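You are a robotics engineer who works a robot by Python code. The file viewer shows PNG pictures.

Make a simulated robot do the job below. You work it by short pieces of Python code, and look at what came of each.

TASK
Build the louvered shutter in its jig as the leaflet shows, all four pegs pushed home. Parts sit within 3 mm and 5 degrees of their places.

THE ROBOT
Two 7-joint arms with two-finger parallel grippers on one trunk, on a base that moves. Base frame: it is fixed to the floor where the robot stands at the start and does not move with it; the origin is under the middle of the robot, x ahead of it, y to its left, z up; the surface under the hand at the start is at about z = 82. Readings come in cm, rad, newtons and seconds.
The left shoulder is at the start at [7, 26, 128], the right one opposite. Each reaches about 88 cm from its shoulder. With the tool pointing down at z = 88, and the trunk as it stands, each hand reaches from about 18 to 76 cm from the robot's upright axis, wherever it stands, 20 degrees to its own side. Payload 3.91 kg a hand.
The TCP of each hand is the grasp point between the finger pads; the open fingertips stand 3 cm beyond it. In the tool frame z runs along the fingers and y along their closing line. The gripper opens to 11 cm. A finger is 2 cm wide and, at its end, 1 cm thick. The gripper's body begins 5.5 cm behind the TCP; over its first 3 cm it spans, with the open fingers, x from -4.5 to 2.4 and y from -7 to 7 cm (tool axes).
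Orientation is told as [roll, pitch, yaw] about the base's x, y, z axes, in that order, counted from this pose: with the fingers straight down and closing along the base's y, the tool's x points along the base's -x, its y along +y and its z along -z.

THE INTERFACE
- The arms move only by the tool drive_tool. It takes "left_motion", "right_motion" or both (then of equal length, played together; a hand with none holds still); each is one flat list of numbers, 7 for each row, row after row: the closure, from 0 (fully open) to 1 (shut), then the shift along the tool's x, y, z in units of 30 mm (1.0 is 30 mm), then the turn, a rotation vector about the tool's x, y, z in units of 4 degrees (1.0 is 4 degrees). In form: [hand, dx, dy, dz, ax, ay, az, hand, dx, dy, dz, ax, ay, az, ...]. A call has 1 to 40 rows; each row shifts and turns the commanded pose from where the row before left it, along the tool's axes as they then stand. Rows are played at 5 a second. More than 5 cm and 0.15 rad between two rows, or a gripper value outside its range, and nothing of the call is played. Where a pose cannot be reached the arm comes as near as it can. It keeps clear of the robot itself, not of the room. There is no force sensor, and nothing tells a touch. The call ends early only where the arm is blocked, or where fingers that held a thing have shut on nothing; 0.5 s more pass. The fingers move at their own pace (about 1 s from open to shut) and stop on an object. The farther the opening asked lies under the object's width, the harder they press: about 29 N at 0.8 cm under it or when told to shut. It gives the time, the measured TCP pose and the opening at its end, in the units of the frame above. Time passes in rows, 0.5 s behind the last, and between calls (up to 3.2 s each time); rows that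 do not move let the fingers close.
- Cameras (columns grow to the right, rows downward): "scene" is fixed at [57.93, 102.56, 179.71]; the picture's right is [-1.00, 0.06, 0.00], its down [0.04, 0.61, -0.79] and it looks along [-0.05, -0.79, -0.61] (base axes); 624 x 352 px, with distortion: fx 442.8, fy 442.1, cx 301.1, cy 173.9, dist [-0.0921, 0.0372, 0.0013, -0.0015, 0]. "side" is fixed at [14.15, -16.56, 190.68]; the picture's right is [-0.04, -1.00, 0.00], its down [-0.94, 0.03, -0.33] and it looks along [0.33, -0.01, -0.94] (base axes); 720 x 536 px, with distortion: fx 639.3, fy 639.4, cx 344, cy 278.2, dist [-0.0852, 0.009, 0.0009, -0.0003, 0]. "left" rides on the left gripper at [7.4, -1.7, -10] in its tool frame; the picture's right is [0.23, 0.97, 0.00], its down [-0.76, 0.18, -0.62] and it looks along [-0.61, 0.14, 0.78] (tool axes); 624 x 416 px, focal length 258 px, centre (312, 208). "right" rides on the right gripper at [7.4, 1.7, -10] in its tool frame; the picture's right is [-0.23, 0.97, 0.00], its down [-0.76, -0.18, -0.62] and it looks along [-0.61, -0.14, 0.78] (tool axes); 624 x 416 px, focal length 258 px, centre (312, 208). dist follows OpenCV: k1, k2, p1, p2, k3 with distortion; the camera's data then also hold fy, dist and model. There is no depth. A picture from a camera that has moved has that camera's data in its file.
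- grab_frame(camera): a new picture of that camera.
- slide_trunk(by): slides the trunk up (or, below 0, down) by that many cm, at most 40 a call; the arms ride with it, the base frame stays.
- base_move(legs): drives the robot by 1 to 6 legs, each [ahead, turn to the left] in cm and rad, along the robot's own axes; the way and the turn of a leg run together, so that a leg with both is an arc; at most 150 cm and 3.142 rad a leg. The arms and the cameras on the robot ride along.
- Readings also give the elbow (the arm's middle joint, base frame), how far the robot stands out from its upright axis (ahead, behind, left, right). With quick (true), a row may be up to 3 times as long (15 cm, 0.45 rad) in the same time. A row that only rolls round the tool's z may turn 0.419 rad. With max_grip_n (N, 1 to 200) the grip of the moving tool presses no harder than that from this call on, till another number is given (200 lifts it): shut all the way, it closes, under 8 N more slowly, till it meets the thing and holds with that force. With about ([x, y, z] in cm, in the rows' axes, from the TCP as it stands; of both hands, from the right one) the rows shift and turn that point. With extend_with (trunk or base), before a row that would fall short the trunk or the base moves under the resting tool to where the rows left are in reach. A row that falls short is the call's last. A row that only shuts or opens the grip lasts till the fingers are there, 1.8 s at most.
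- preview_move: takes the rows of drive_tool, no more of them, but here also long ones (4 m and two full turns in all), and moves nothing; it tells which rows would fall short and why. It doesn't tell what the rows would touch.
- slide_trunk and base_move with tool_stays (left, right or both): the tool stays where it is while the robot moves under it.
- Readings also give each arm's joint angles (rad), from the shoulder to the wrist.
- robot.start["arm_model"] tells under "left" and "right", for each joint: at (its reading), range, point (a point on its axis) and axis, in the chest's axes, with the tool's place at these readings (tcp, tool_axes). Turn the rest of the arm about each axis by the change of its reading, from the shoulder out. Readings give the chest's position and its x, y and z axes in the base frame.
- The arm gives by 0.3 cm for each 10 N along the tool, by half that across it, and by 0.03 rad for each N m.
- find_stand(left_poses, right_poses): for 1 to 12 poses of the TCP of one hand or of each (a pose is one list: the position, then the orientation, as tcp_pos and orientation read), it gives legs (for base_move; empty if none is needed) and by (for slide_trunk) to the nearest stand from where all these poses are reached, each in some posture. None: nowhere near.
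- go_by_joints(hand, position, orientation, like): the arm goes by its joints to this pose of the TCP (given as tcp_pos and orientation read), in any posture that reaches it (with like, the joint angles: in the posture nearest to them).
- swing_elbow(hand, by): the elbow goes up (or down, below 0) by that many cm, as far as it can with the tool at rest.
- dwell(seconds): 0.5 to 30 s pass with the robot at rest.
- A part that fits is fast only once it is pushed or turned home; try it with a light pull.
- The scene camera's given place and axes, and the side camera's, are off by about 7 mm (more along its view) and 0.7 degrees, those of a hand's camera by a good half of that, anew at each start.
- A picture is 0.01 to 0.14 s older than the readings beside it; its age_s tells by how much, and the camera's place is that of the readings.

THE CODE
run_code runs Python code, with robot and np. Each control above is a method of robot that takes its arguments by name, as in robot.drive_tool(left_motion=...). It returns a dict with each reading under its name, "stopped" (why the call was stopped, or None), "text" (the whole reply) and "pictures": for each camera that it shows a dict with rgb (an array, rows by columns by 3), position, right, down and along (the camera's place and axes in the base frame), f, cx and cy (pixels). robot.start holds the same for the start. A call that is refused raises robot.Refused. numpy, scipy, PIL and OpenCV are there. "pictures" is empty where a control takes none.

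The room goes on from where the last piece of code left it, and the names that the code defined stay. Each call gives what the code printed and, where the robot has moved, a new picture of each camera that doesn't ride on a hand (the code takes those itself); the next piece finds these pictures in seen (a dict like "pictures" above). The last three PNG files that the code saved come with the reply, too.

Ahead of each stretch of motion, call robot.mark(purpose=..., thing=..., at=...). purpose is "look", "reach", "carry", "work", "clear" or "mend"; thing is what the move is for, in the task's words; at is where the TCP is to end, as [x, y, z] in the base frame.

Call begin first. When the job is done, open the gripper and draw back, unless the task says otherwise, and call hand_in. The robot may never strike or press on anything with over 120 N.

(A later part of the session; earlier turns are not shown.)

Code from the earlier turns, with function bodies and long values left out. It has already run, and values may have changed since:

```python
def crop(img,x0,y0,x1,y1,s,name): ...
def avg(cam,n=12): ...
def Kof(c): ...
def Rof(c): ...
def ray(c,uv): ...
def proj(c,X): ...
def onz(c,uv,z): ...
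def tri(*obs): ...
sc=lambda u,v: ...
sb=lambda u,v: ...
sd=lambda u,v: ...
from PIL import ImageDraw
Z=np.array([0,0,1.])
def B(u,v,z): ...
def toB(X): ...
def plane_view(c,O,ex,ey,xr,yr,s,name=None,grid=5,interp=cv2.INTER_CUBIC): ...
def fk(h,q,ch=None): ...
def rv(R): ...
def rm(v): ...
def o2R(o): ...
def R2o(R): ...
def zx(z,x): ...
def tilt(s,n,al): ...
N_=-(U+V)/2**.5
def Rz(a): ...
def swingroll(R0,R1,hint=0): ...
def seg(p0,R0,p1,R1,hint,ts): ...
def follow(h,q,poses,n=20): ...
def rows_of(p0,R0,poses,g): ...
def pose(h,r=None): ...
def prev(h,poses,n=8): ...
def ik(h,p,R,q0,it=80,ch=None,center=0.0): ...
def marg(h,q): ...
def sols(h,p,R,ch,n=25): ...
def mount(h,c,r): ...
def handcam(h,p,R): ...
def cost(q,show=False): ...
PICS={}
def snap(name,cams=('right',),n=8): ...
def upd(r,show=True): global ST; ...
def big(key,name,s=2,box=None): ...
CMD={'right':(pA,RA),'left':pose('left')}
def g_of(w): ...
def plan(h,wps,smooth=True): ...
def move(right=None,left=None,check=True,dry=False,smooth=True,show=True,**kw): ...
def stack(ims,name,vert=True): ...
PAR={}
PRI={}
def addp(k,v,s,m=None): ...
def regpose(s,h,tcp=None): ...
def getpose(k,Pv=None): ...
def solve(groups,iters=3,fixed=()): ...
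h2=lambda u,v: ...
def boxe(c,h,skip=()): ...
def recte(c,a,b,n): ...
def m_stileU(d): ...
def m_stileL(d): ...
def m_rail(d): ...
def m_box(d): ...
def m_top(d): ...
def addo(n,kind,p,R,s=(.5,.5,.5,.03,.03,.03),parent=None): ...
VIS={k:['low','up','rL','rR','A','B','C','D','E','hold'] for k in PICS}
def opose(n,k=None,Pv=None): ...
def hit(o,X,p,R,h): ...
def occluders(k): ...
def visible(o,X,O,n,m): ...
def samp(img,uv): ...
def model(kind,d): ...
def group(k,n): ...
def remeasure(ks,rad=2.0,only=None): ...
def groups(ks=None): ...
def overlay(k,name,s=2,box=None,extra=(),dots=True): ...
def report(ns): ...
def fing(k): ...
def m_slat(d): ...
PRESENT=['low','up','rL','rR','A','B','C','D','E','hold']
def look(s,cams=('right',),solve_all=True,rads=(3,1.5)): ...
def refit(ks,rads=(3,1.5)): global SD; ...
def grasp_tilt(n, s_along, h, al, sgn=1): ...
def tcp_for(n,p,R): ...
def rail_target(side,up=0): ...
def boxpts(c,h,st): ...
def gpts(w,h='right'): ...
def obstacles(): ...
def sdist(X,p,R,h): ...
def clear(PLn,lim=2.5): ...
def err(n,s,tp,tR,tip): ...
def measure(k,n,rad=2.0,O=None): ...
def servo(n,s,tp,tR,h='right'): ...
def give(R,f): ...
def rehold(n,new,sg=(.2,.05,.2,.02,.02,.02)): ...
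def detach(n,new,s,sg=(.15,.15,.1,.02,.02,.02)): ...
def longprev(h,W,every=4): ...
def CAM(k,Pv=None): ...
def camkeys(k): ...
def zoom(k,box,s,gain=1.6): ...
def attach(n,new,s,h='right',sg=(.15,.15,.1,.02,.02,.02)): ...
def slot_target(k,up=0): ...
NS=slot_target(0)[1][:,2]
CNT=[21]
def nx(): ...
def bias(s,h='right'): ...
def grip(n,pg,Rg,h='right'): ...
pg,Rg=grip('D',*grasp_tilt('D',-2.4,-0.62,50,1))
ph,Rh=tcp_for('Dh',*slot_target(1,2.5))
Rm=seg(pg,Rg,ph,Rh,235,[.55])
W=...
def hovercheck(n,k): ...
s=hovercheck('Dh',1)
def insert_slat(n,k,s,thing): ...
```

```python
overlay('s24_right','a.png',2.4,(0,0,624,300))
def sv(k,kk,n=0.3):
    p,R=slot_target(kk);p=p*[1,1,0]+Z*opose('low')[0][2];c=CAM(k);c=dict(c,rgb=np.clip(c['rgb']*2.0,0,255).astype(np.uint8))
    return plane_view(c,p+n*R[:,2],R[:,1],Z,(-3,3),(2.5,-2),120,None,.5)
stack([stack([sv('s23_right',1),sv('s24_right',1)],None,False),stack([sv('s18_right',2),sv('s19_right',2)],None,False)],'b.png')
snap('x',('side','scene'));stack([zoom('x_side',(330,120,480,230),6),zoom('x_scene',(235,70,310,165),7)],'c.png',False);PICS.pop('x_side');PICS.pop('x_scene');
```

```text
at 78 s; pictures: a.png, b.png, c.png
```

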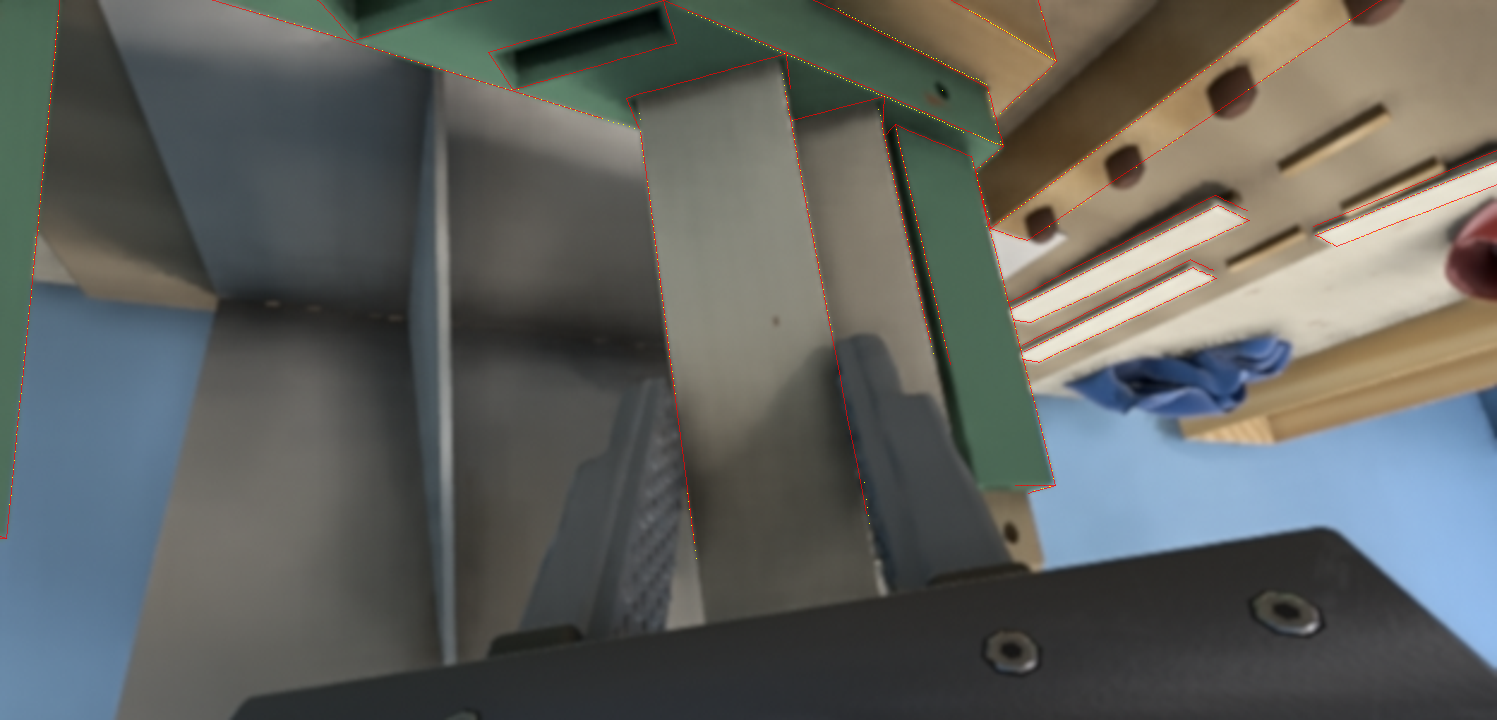

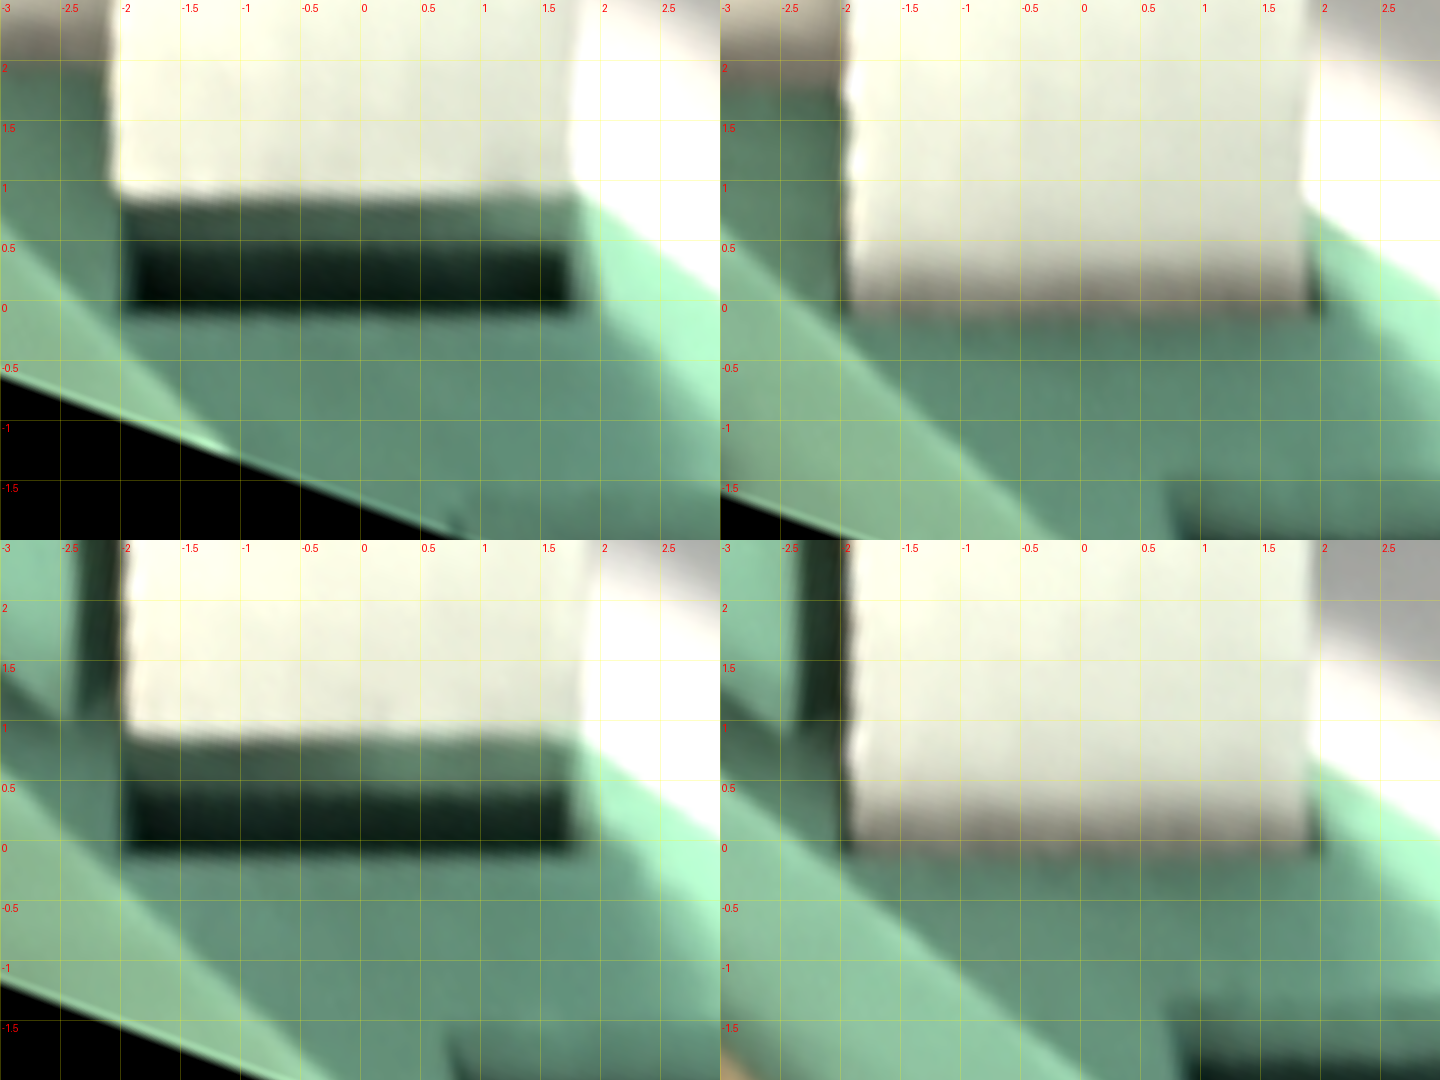

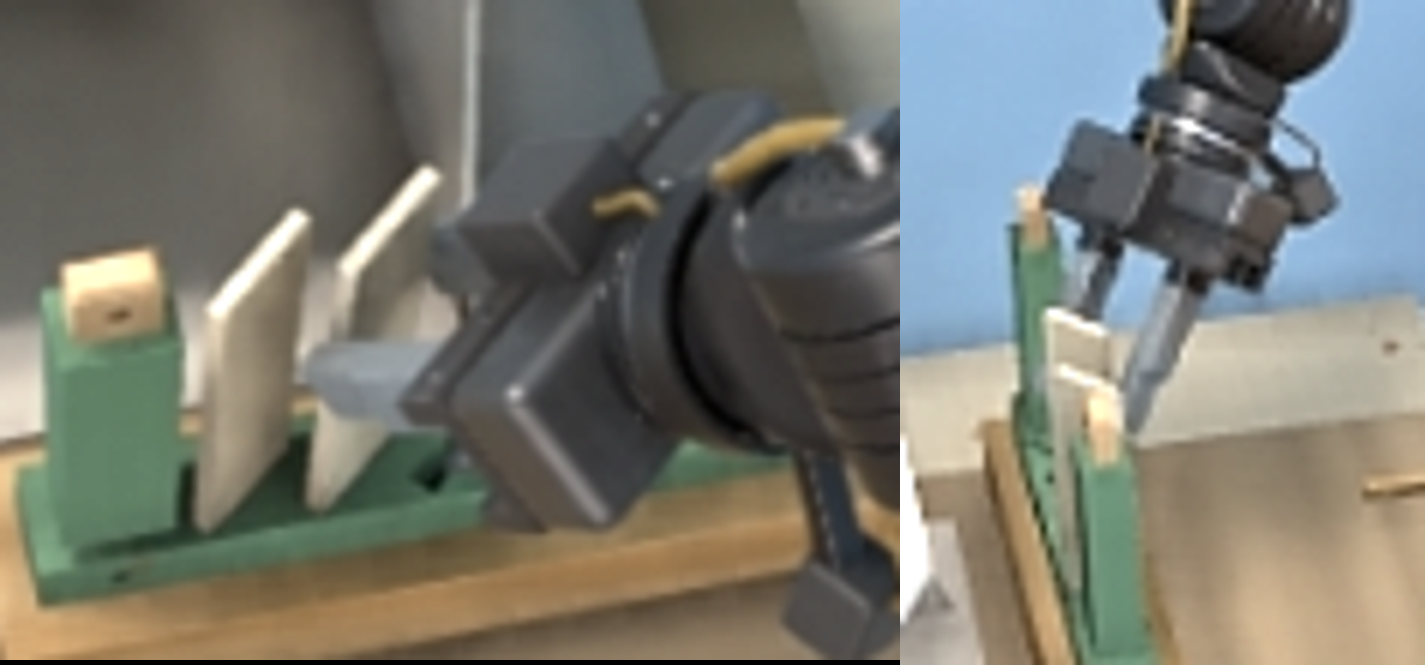

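```python
snap('s24',('side','scene'),30)
c=CAM('s24_side');c=dict(c,rgb=np.clip(c['rgb']*1.8,0,255).astype(np.uint8))
ims=[]
for kk in(2,1):
    p,R=slot_target(kk);p=p*[1,1,0]+Z*opose('low')[0][2]
    ims.append(plane_view(c,p-1.9*R[:,1],R[:,2],Z*3,(-1.5,1.5),(5,-.6),200,None,.5))
stack(ims,'a.png',False)
VIS['s24_side']=['low','Es','Dh','rLs'];overlay('s24_side','b.png',14,(350,140,420,220));print(toB(R[:,1]))
```

```text
[ 0.642 -0.767  0.   ]
at 78 s; pictures: a.png, b.png
```

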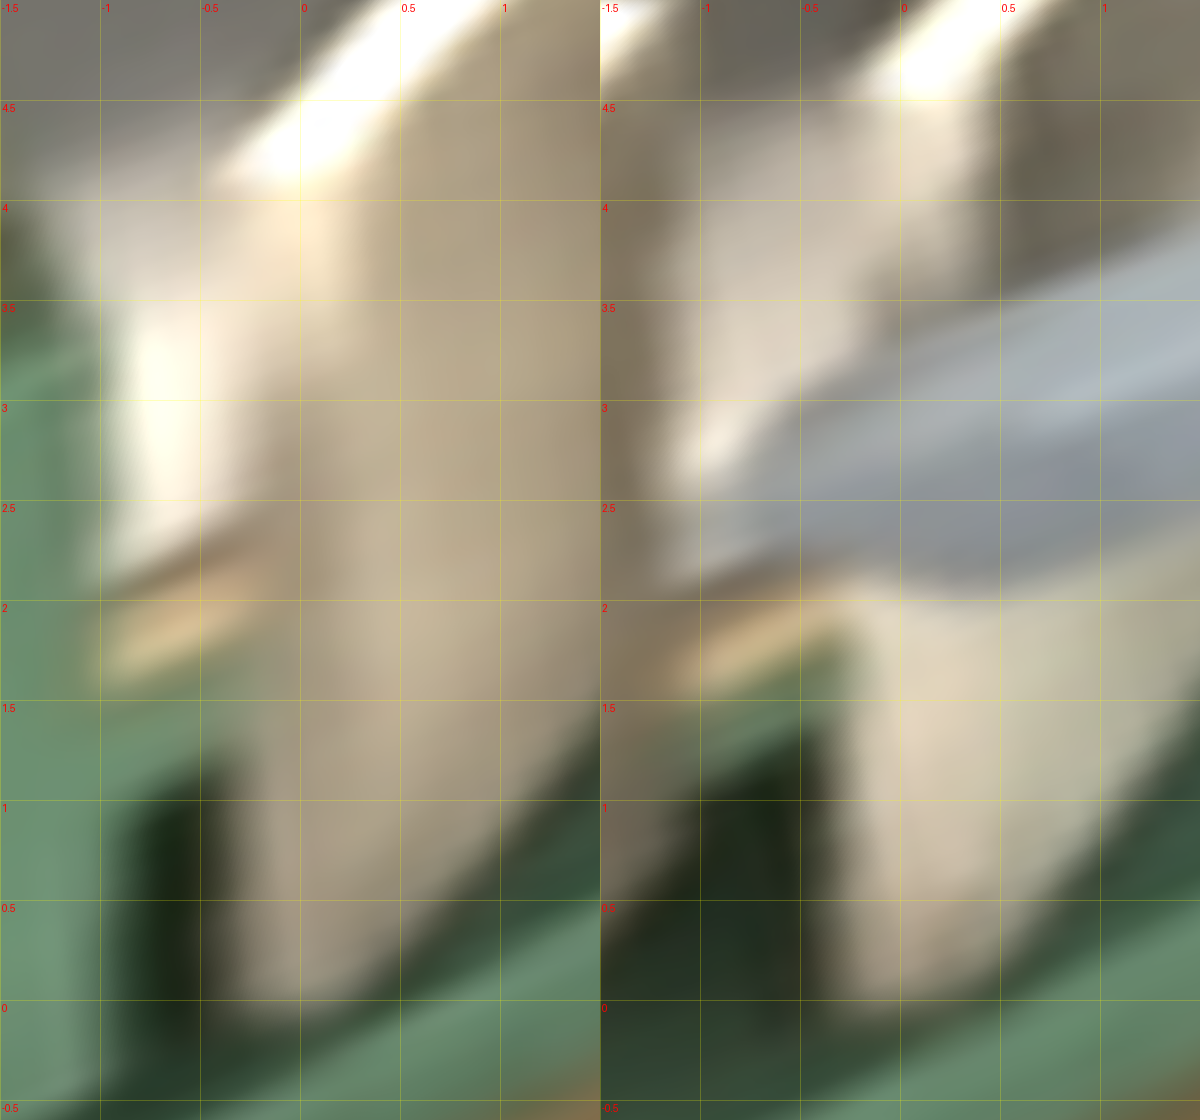

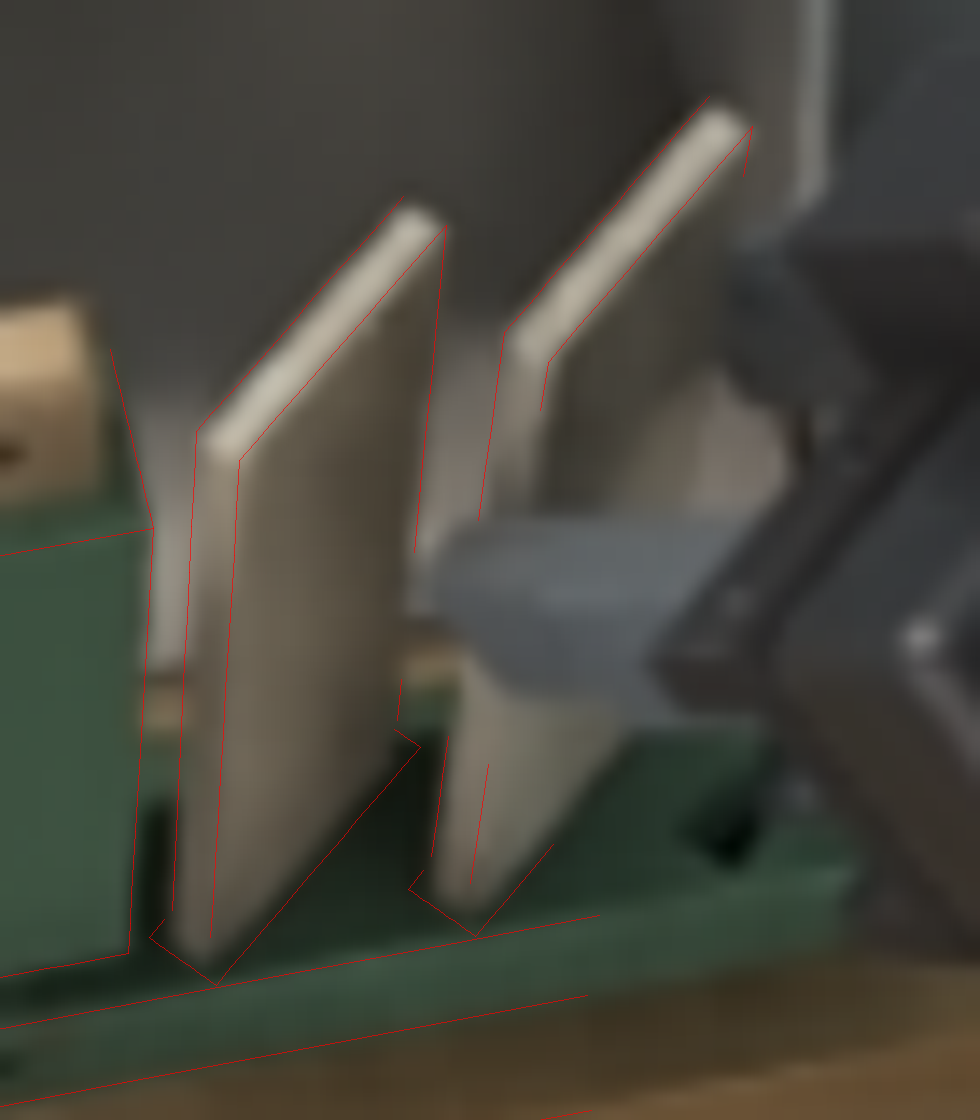

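```python
VIS['s24_side']=[];VIS['s24_scene']=[]
pH,RH=CMD['right'][0]-.6*Z,CMD['right'][1]
def about(p,R,c,w): D=rm(w);return c+D@(p-c),D@R
tipc=slot_target(1)[0]-5.8*Z
robot.mark(purpose='mend',thing='second slat',at=pH.tolist())
p1,R1=about(pH+1.28*Z+give(RH,-10*Z),RH,tipc,Z*np.radians(.8))
move(right=[dict(p=p1,R=R1,n=3)],smooth=False)
s=nx();look(s);err('Dh',s,*slot_target(1),7.07)
```

```text
r 3 rows B [ 57.65 -37.87 100.66] dp [-0.03  0.01  0.23] dR [ 0.001  0.003 -0.003] w 3.7 q [ 0.8   1.53 -1.01  1.94 -0.69 -0.01  1.42] el [ 24. -60. 126.] ch 127.38 t 78.6
s25_right med res 0.09 true-cmd [-0.092  0.047  0.307] [ 0.     0.003 -0.002] corr [ 0.031  0.057 -0.025]
centre err [0.063 0.05  1.343] tip err [0.048 0.054 1.343] rot err deg [0.032 0.125 0.544]
at 79 s; pictures: scene, side
```

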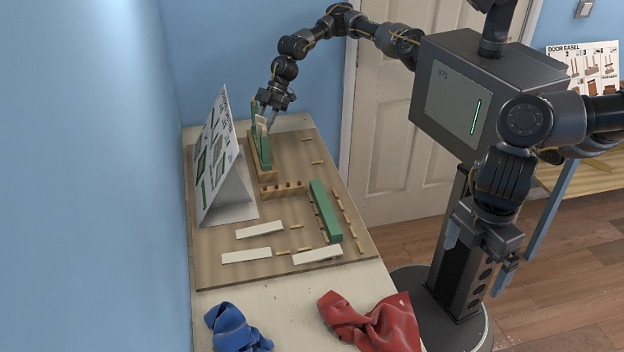

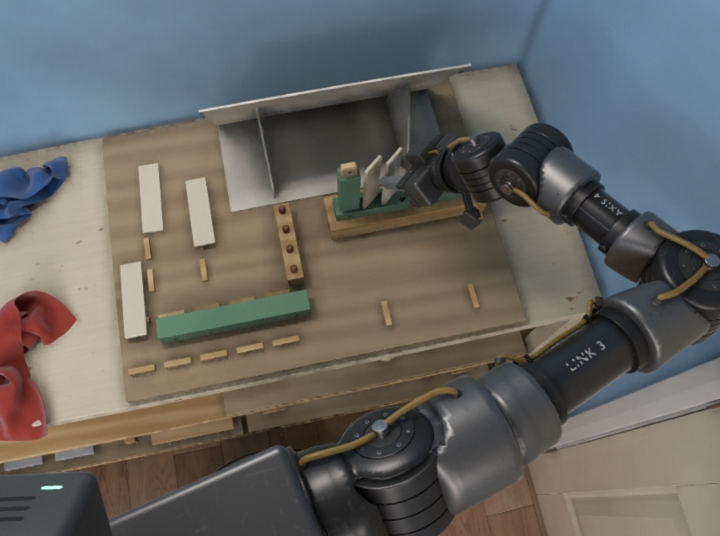

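```python
WS=slot_target(0)[1][:,1]
pH=pH+.09*NS+.02*WS
move(right=[dict(p=pH-.09*NS+1.27*Z,R=RH),dict(p=pH+.08*NS+1.22*Z,n=3),dict(p=pH+.9*Z,n=2)],smooth=False)
s=nx();look(s);err('Dh',s,*slot_target(1),7.07)
```

```text
r 6 rows B [ 57.37 -37.95 100.72] dp [-0.19  0.03  0.43] dR [ 0.006 -0.007  0.003] w 3.7 q [ 0.78  1.54 -1.02  1.95 -0.66 -0.01  1.43] el [ 24. -60. 126.] ch 127.4 t 80.0
s26_right med res 0.09 true-cmd [-0.104  0.055  0.443] [ 0.008 -0.007  0.004] corr [0.023 0.027 0.033]
centre err [-0.034 -0.024  1.363] tip err [0.026 0.034 1.363] rot err deg [ 0.472 -0.487  0.096]
at 80 s; pictures: scene, side
```

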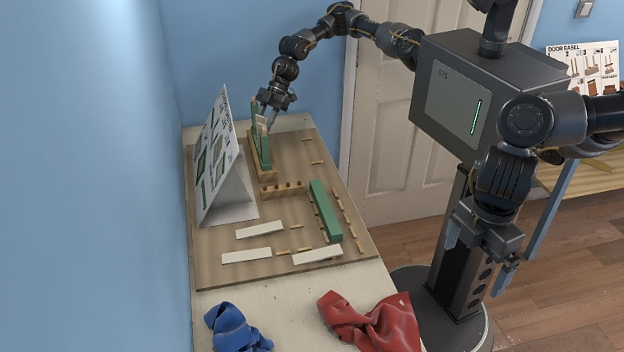

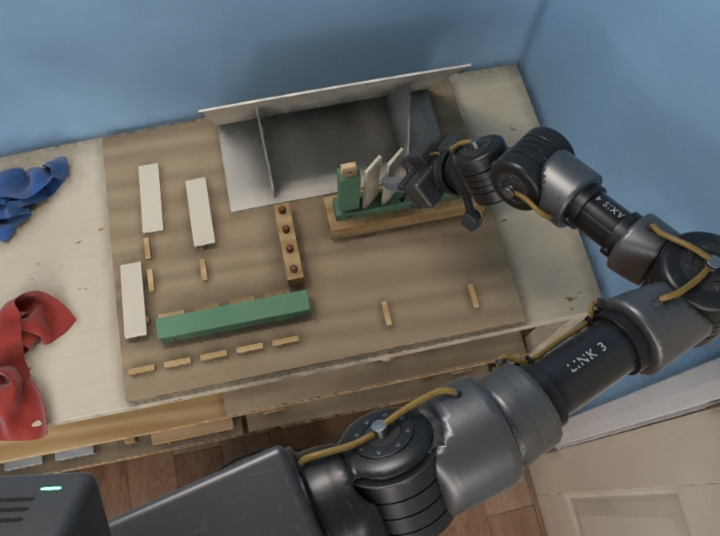

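```python
pH=pH-.19*NS
move(right=[dict(p=pH+.1*NS+1.5*Z,R=RH),dict(p=pH+1.5*Z,n=2),dict(p=pH+.95*Z,n=4)],smooth=False)
s=nx();look(s);err('Dh',s,*slot_target(1),7.07)
```

```text
r 7 rows B [ 57.48 -37.89 100.76] dp [-0.22 -0.03  0.42] dR [ 0.009 -0.003  0.004] w 3.7 q [ 0.79  1.54 -1.01  1.94 -0.67 -0.01  1.43] el [ 24. -60. 126.] ch 127.39 t 81.7
s27_right med res 0.08 true-cmd [-0.127  0.003  0.393] [ 0.006 -0.002  0.004] corr [0.006 0.058 0.033]
centre err [0.064 0.04  1.352] tip err [0.093 0.088 1.352] rot err deg [ 0.388 -0.234  0.082]
at 82 s; pictures: scene, side
```

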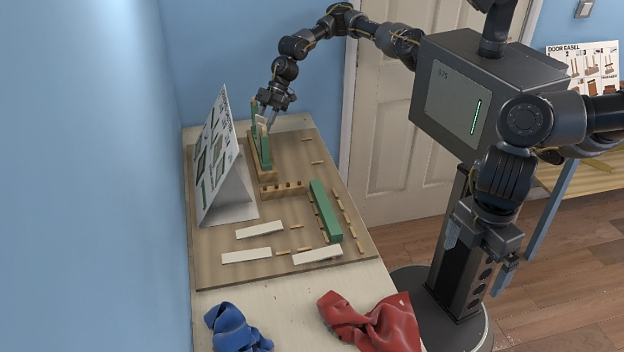

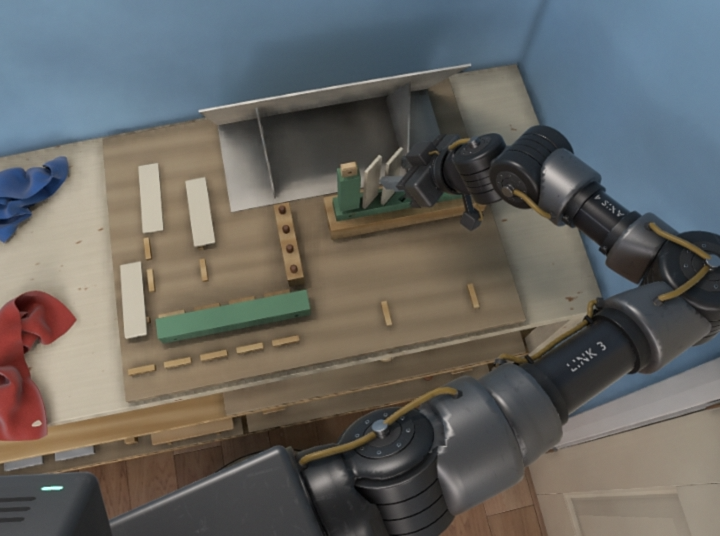

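```python
def slotview(k,kk,dz,gain=2.,s=70):
    p,R=slot_target(kk);p=p*[1,1,0]+Z*(opose('low')[0][2]+dz);c=CAM(k);d=(c['position']-p);c=dict(c,rgb=(np.clip(c['rgb']*gain/255,0,1)**.7*255).astype(np.uint8))
    im=plane_view(c,p,R[:,1],R[:,2],(-2.5,2.5),(-1,1),s,None,.5);ImageDraw.Draw(im).text((30,125),'%s k%d w%.2f n%.2f'%(k[:3],kk,d@R[:,1]/d[2],d@R[:,2]/d[2]),fill=(0,0,255));return im
stack([stack([slotview(k,kk,0,1.6,72) for kk in(2,1,0,-1)],None,False) for k in('s6_right','s7_right','s9_right','s10_right','s14_right','s2_right','s0_side','s20_right')],'a.png')
stack([stack([sv('s24_right',1),sv('s25_right',1)],None,False),stack([sv('s26_right',1),sv('s27_right',1)],None,False)],'b.png')
stack([stack([zoom(k+'_right',(255,12,340,60),9,1.7) for k in ks],None,False) for ks in(('s22','s23'),('s24','s25'),('s26','s27'))],'c.png');
```

```text
at 82 s; pictures: a.png, b.png, c.png
```

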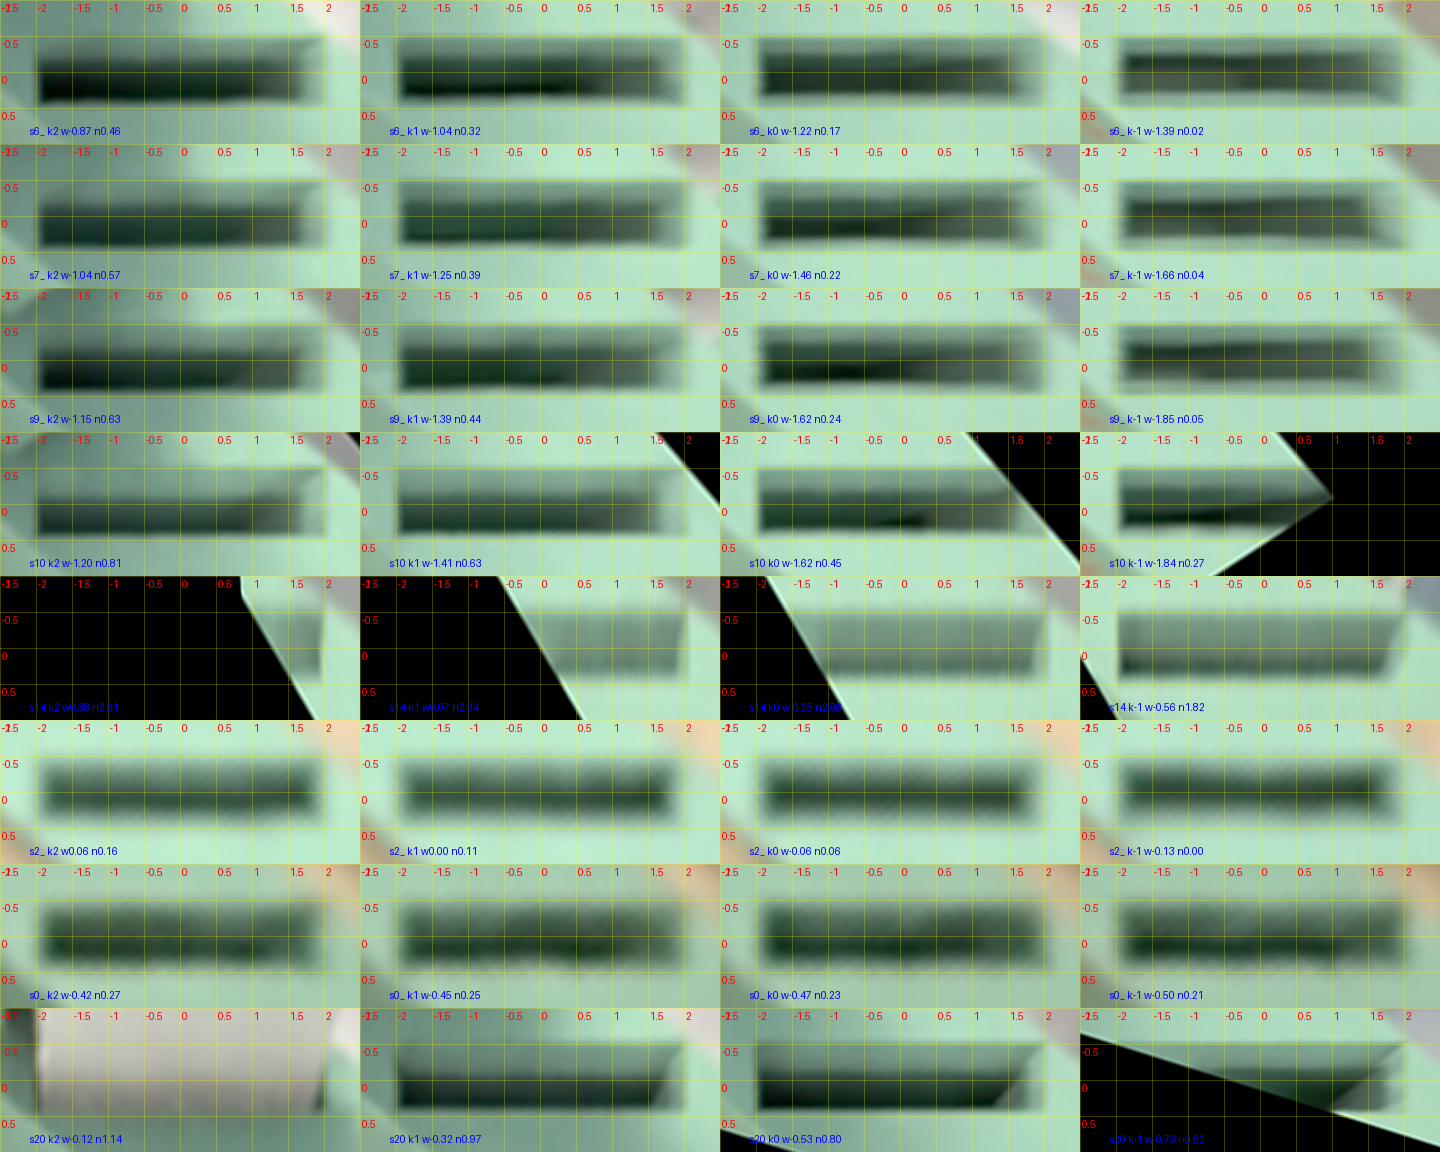

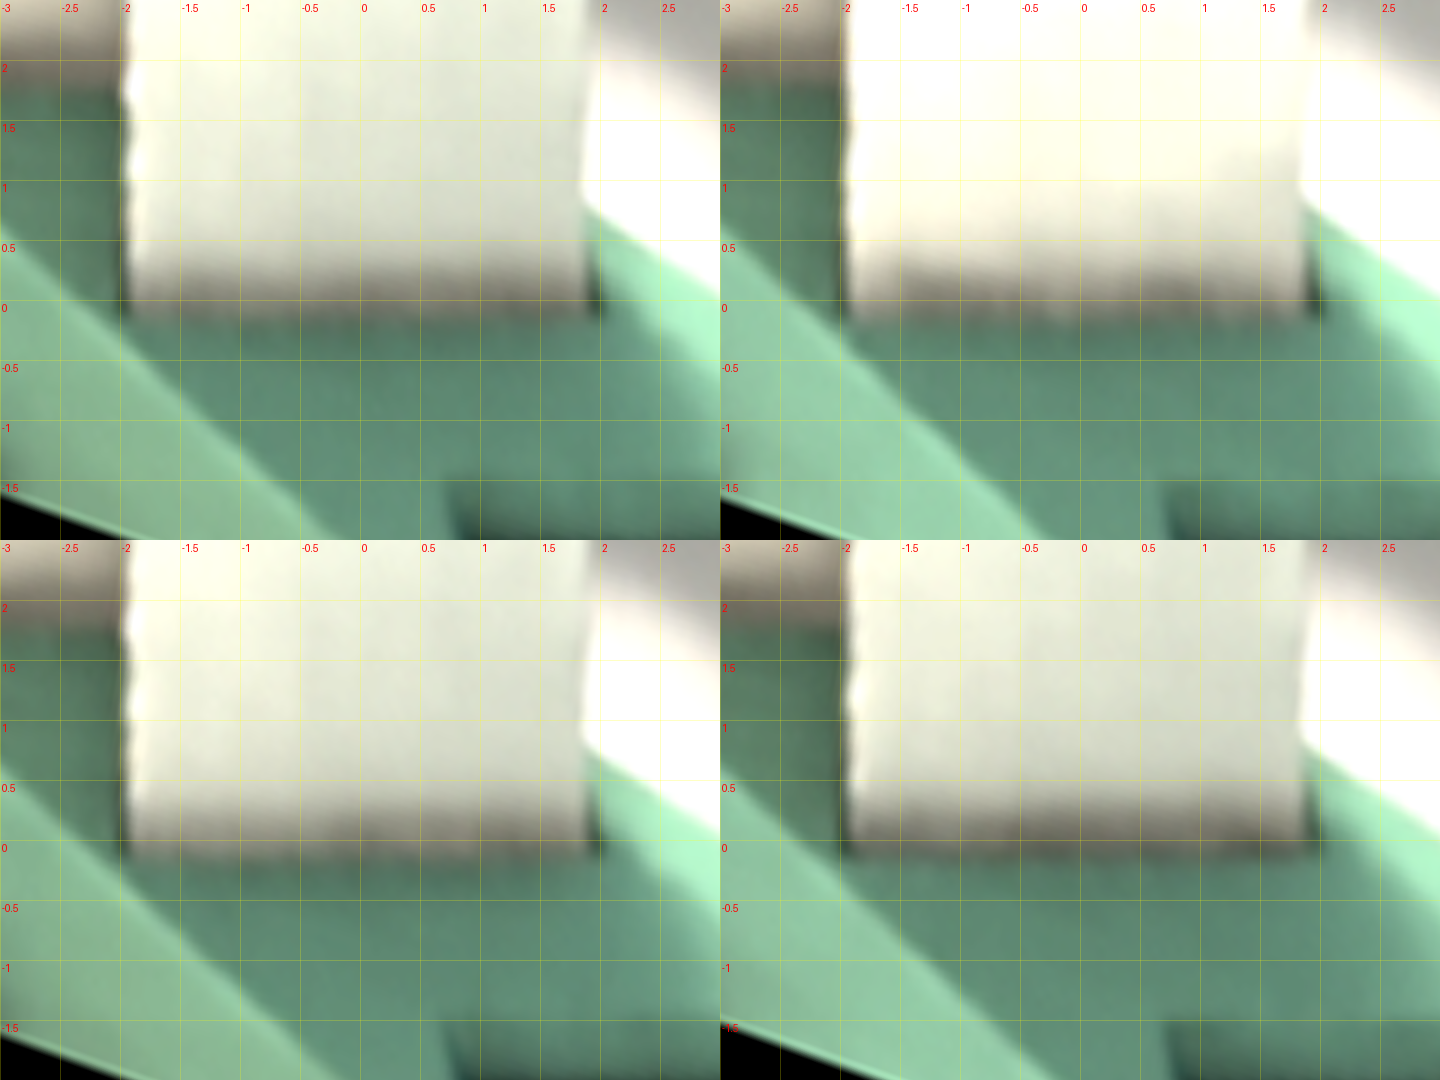

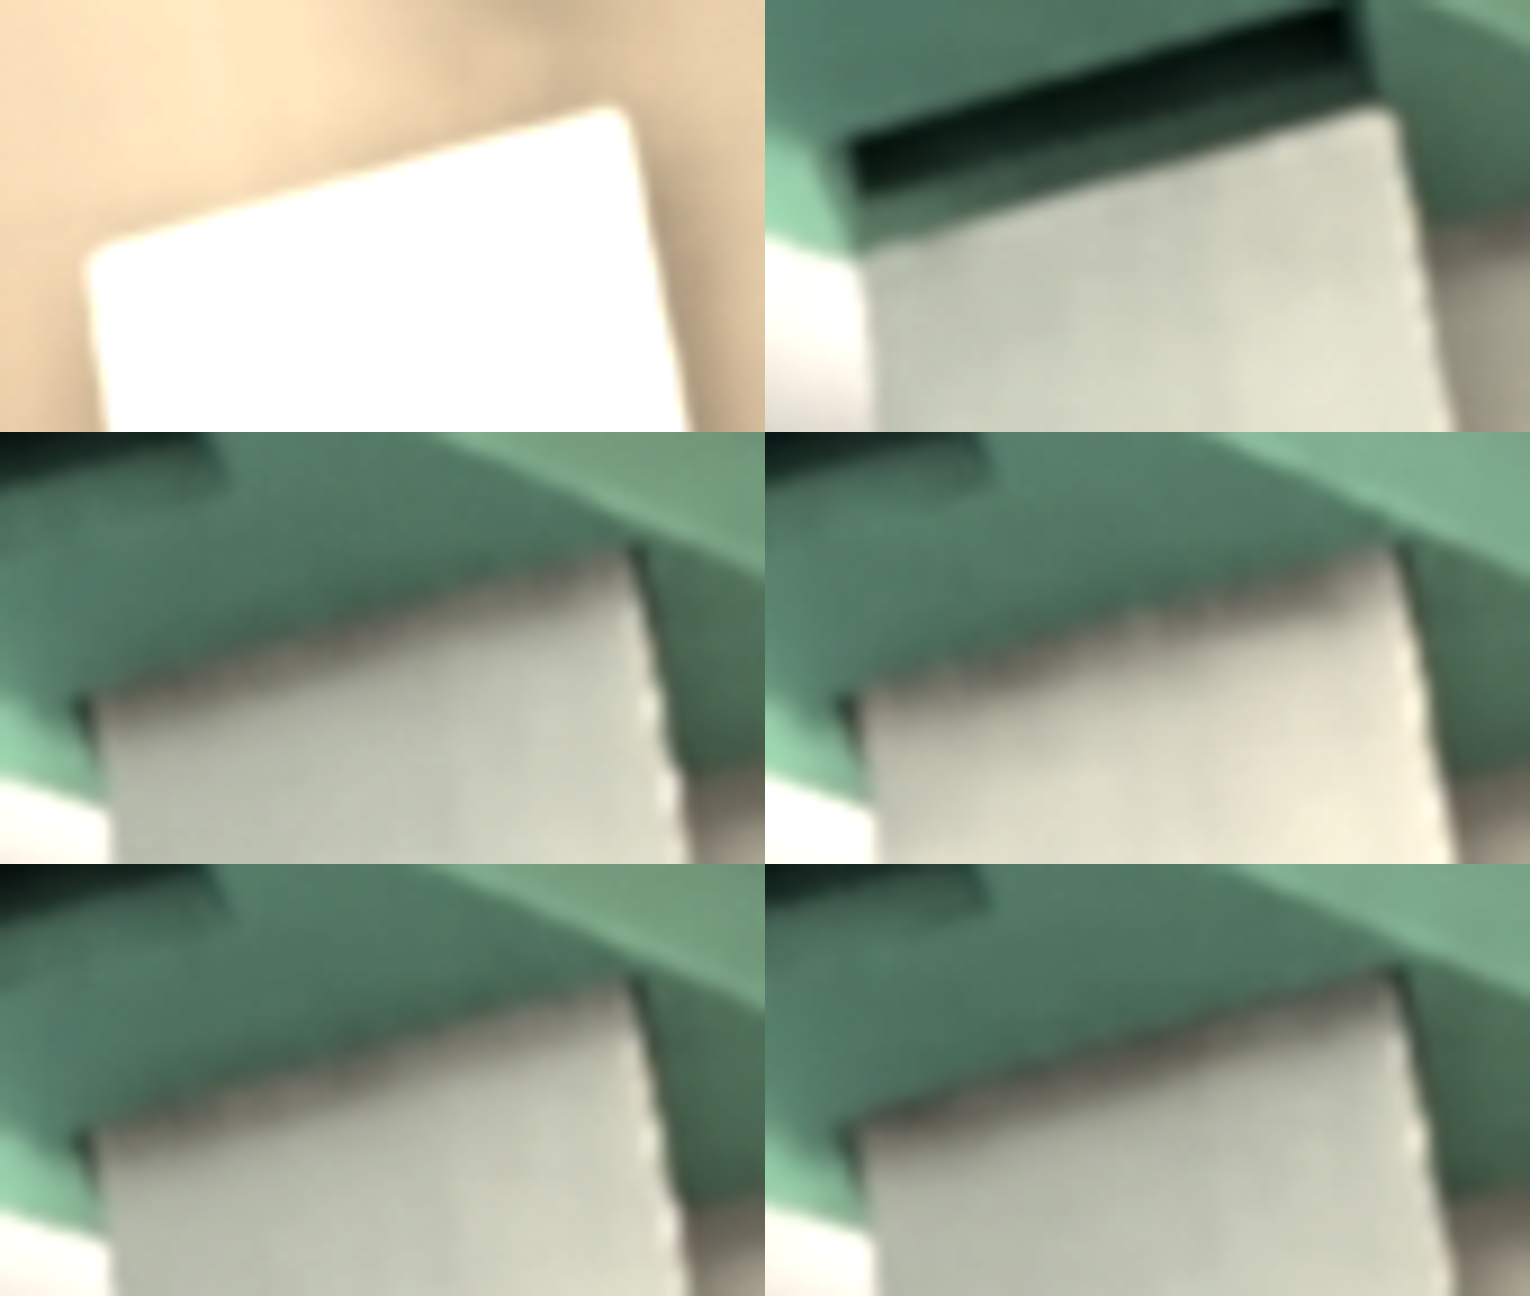

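```python
pH=pH+.08*NS
def circle(p,r,z0,z1,n=8,turns=1.,a0=0):
    m=int(n*turns);return [dict(p=p+r*(np.cos(a0+2*np.pi*i/n)*WS+np.sin(a0+2*np.pi*i/n)*NS)+Z*(z0+(z1-z0)*i/m)) for i in range(m+1)]
move(right=circle(pH,.22,1.17,1.08)+[dict(p=pH+.95*Z)],smooth=False)
s=nx();look(s);err('Dh',s,*slot_target(1),7.07)
```

```text
r 10 rows B [ 57.67 -38.01 100.56] dp [ 0.03 -0.1   0.22] dR [ 0.004 -0.001 -0.001] w 3.7 q [ 0.78  1.54 -1.01  1.94 -0.68 -0.02  1.43] el [ 24. -60. 126.] ch 127.39 t 83.9
s28_right med res 0.10 true-cmd [-0.059  0.041  0.137] [ 0.003  0.001 -0.001] corr [0.041 0.093 0.013]
centre err [0.059 0.009 1.081] tip err [0.075 0.037 1.081] rot err deg [ 0.23  -0.128 -0.218]
at 84 s; pictures: scene, side
```

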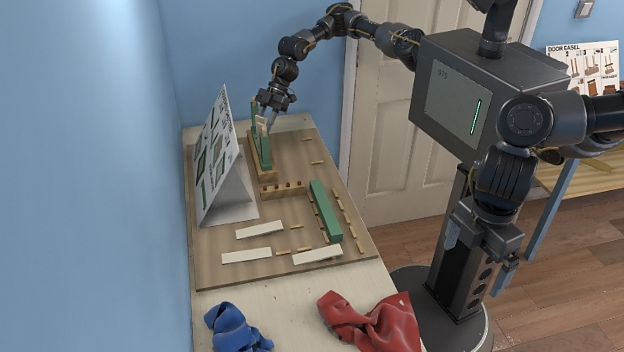

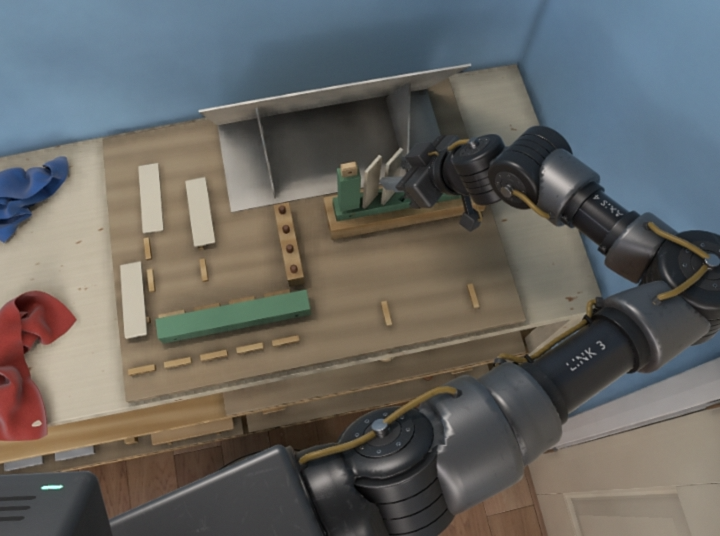

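```python
robot.mark(purpose='work',thing='second slat',at=pH.tolist())
pH=pH-.02*NS
move(right=[dict(p=pH,v=.3),dict(p=pH+give(RH,-12*Z),v=.2)])
s=nx();look(s);err('Dh',s,*slot_target(1),7.07)
for k in(0,-1):
  for al in(50,55):
    for s_ in(-2.4,-3.2,-4):
        p,R=slot_target(k,.05);Rt=tilt(R[:,0],R[:,2],al);pt=p+R[:,0]*s_-.65*R[:,2]-Rt@[-1,0,3.]
        D=gpts(4.6);print(k,al,s_,{nm:round(float(min(sdist(pt+X@Rt.T,*o[1:]) for o in obstacles() if o[0]=='rRs')),2) for nm,X in D.items()},'end px',proj(handcam('right',pt-.44*Rt[:,0],Rt),p+7.07*R[:,0]).round(0))
```

```text
r 7 rows B [ 57.59 -37.88  99.47] dp [-0.13 -0.04  0.36] dR [-0.    -0.001 -0.003] w 3.7 q [ 0.77  1.52 -1.02  1.93 -0.65 -0.03  1.42] el [ 25. -60. 126.] ch 127.48 t 85.3
s29_right med res 0.10 true-cmd [-0.168  0.017  0.388] [-0.    -0.002 -0.004] corr [-0.004  0.015 -0.024]
centre err [0.043 0.036 0.095] tip err [0.085 0.041 0.095] rot err deg [ 0.043 -0.334 -0.39 ]
0 50 -2.4 {'fing': 2.58, 'body': -0.03} end px [[288.  37.]]
0 50 -3.2 {'fing': 2.83, 'body': 0.33} end px [[287.  27.]]
0 50 -4 {'fing': 2.97, 'body': 0.86} end px [[285.  17.]]
0 55 -2.4 {'fing': 2.88, 'body': 0.11} end px [[292.  47.]]
0 55 -3.2 {'fing': 3.03, 'body': 0.57} end px [[290.  38.]]
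0 55 -4 {'fing': 3.24, 'body': 1.31} end px [[289.  29.]]
-1 50 -2.4 {'fing': -0.26, 'body': 0.42} end px [[288.  37.]]
-1 50 -3.2 {'fing': 0.08, 'body': 0.88} end px [[287.  27.]]
-1 50 -4 {'fing': 0.26, 'body': 1.47} end px [[285.  17.]]
-1 55 -2.4 {'fing': -0.01, 'body': 0.55} end px [[292.  47.]]
-1 55 -3.2 {'fing': 0.26, 'body': 1.07} end px [[290.  38.]]
-1 55 -4 {'fing': 0.26, 'body': 1.73} end px [[289.  29.]]
at 85 s; pictures: scene, side
```

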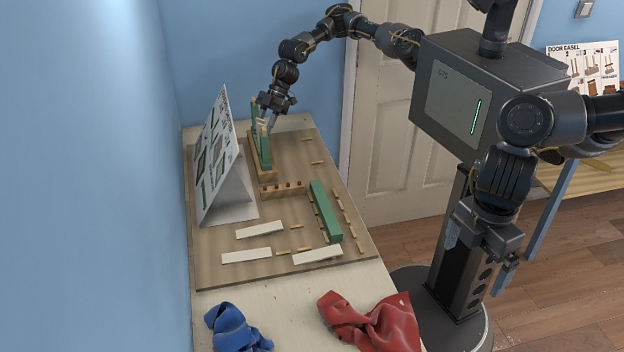

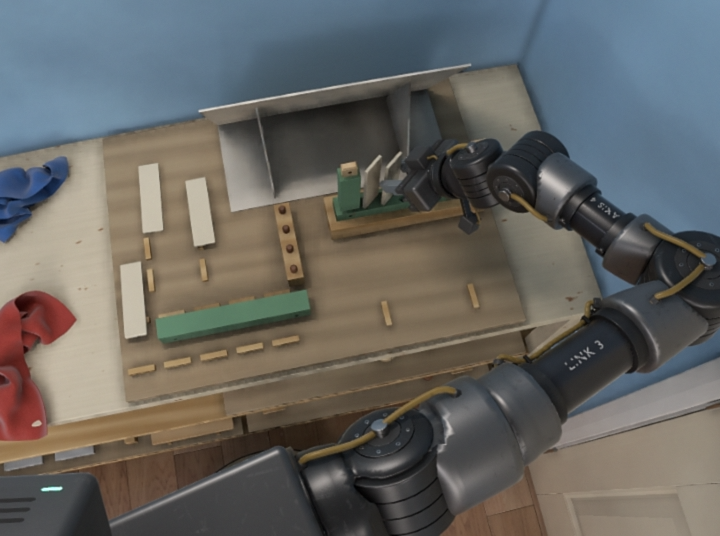

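```python
def gpts(w,h='right'):
    sg=1 if h=='right' else -1
    return dict(fing=np.concatenate([boxpts([0,s*(w/2+.5),1.7],np.array([1,.5,1.3]),.25) for s in(-1,1)]+[boxpts([0,s*(w/2+.8),-2.55],np.array([1,.8,2.95]),.3) for s in(-1,1)]),
      body=np.r_[boxpts([-1.05,0,-9],np.array([3.45,5.7,3.5]),.8),boxpts([0,0,-18],np.array([4.7,4.7,6]),1.5),boxpts([7.8,1.7*sg,-11.3],np.array([2.2,2,2]),1)])
def release_slat(n,k,thing,w=4.8):
    robot.mark(purpose='clear',thing=thing,at=(pH+4*NS+2*Z).tolist())
    move(right=[dict(p=pH),dict(g=g_of(w))],check=False)
    PRESENT.remove(n+'h');addo(n+'s','slat',*slot_target(k,.08),(.06,.08,.15,.01,.02,.015));PRESENT.append(n+'s')
release_slat('D',1,'second slat')
for k in('s24','s25','s26','s27','s29'):VIS[k+'_right'].remove('Dh')
VIS['s20_right'].remove('Eh')
PAR['d_slat'][2]=PRI['d_slat'][0][2]=.53;SD=solve(groups(),2)
for n,s_,k in(('Eh','s18',2),('Eh','s19',2),('Dh','s23',1),('Dh','s24',1),('Dh','s28',1)):
    p,R=opose(n,s_+'_x');tp,tR=slot_target(k);e=p+7*R[:,0]-tp;print(n,s_,'w %.3f n %.3f'%(e@WS,e@NS))
pg,Rg=grasp_tilt('C',-2.3,-0.62,55)
Rm=seg(pH,RH,pg,Rg,-140,[.35,.8])
W=[dict(p=pH+4*NS+2*Z,R=RH,v=2),dict(p=B(47,-26,102),R=Rm[0][1],roll=-50),dict(p=B(46.5,3,98),R=Rm[1][1],roll=-60),dict(p=pg+3*Z,R=Rg,roll=-30,v=3)]
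longprev('right',W+[dict(p=pg)]);clear({'right':plan('right',W+[dict(p=pg)])})
```

```text
r 2 rows B [ 57.56 -37.98  99.38] dp [-0.09 -0.08 -0.01] dR [ 0.001  0.001 -0.002] w 4.78 q [ 0.76  1.53 -1.02  1.94 -0.65 -0.03  1.42] el [ 25. -60. 126.] ch 127.51 t 86.2
Eh s18 w -0.014 n 0.053
Eh s19 w 0.001 n 0.070
Dh s23 w -0.132 n 0.155
Dh s24 w 0.000 n -0.043
Dh s28 w 0.023 n -0.063
25 rows right hand would fall short: row 10, 11, 12, 13, 14, 15 (row 10: joint 4 at its end (1 is at the shoulder); short by 1.1 cm and 0.052 rad; another posture of the arm reaches the last pose; with extend_with the robot looks for a place from which the rows are in reach)
0 [ 57. -38. 100.] [ 0.76  1.55 -1.02  1.94 -0.64 -0.02  1.42] 0.0 [ 24. -60. 126.]
4 [ 53. -37. 102.] [ 0.74  1.66 -1.05  2.14 -0.57 -0.12  1.3 ] 0.0 [ 21. -61. 129.]
8 [ 49. -29. 102.] [ 0.77  1.51 -1.    2.47 -0.79 -0.58  1.08] 0.0 [ 25. -60. 125.]
12 [ 47. -18. 101.] [ 1.95  0.78 -2.57  2.51 -0.51 -1.04  1.11] 0.115 [ 44. -43. 136.]
16 [47. -5. 99.] [ 1.88 -0.32 -2.56  2.46 -1.44 -0.9   2.39] 0.0 [ 43.  -3. 136.]
20 [47.  6. 95.] [ 1.75 -0.4  -2.36  2.03 -1.47 -0.65  1.55] 0.018 [ 42.  -0. 131.]
24 [47. 11. 87.] [ 1.45 -0.4  -2.35  1.61 -1.47 -0.76  0.92] 0.052 [ 41.  -0. 121.]
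right clear {('fing', 'Es'): (1.81, 0), ('fing', 'Ds'): (0.37, 0), ('fing', 'up'): (0.03, 24), ('fing', 'board'): (0.54, 24), ('fing', 'bearer'): (0.71, 24), ('fing', 'C'): (0.49, 24), ('body', 'up'): (1.81, 24)}
at 86 s; pictures: scene, side
```

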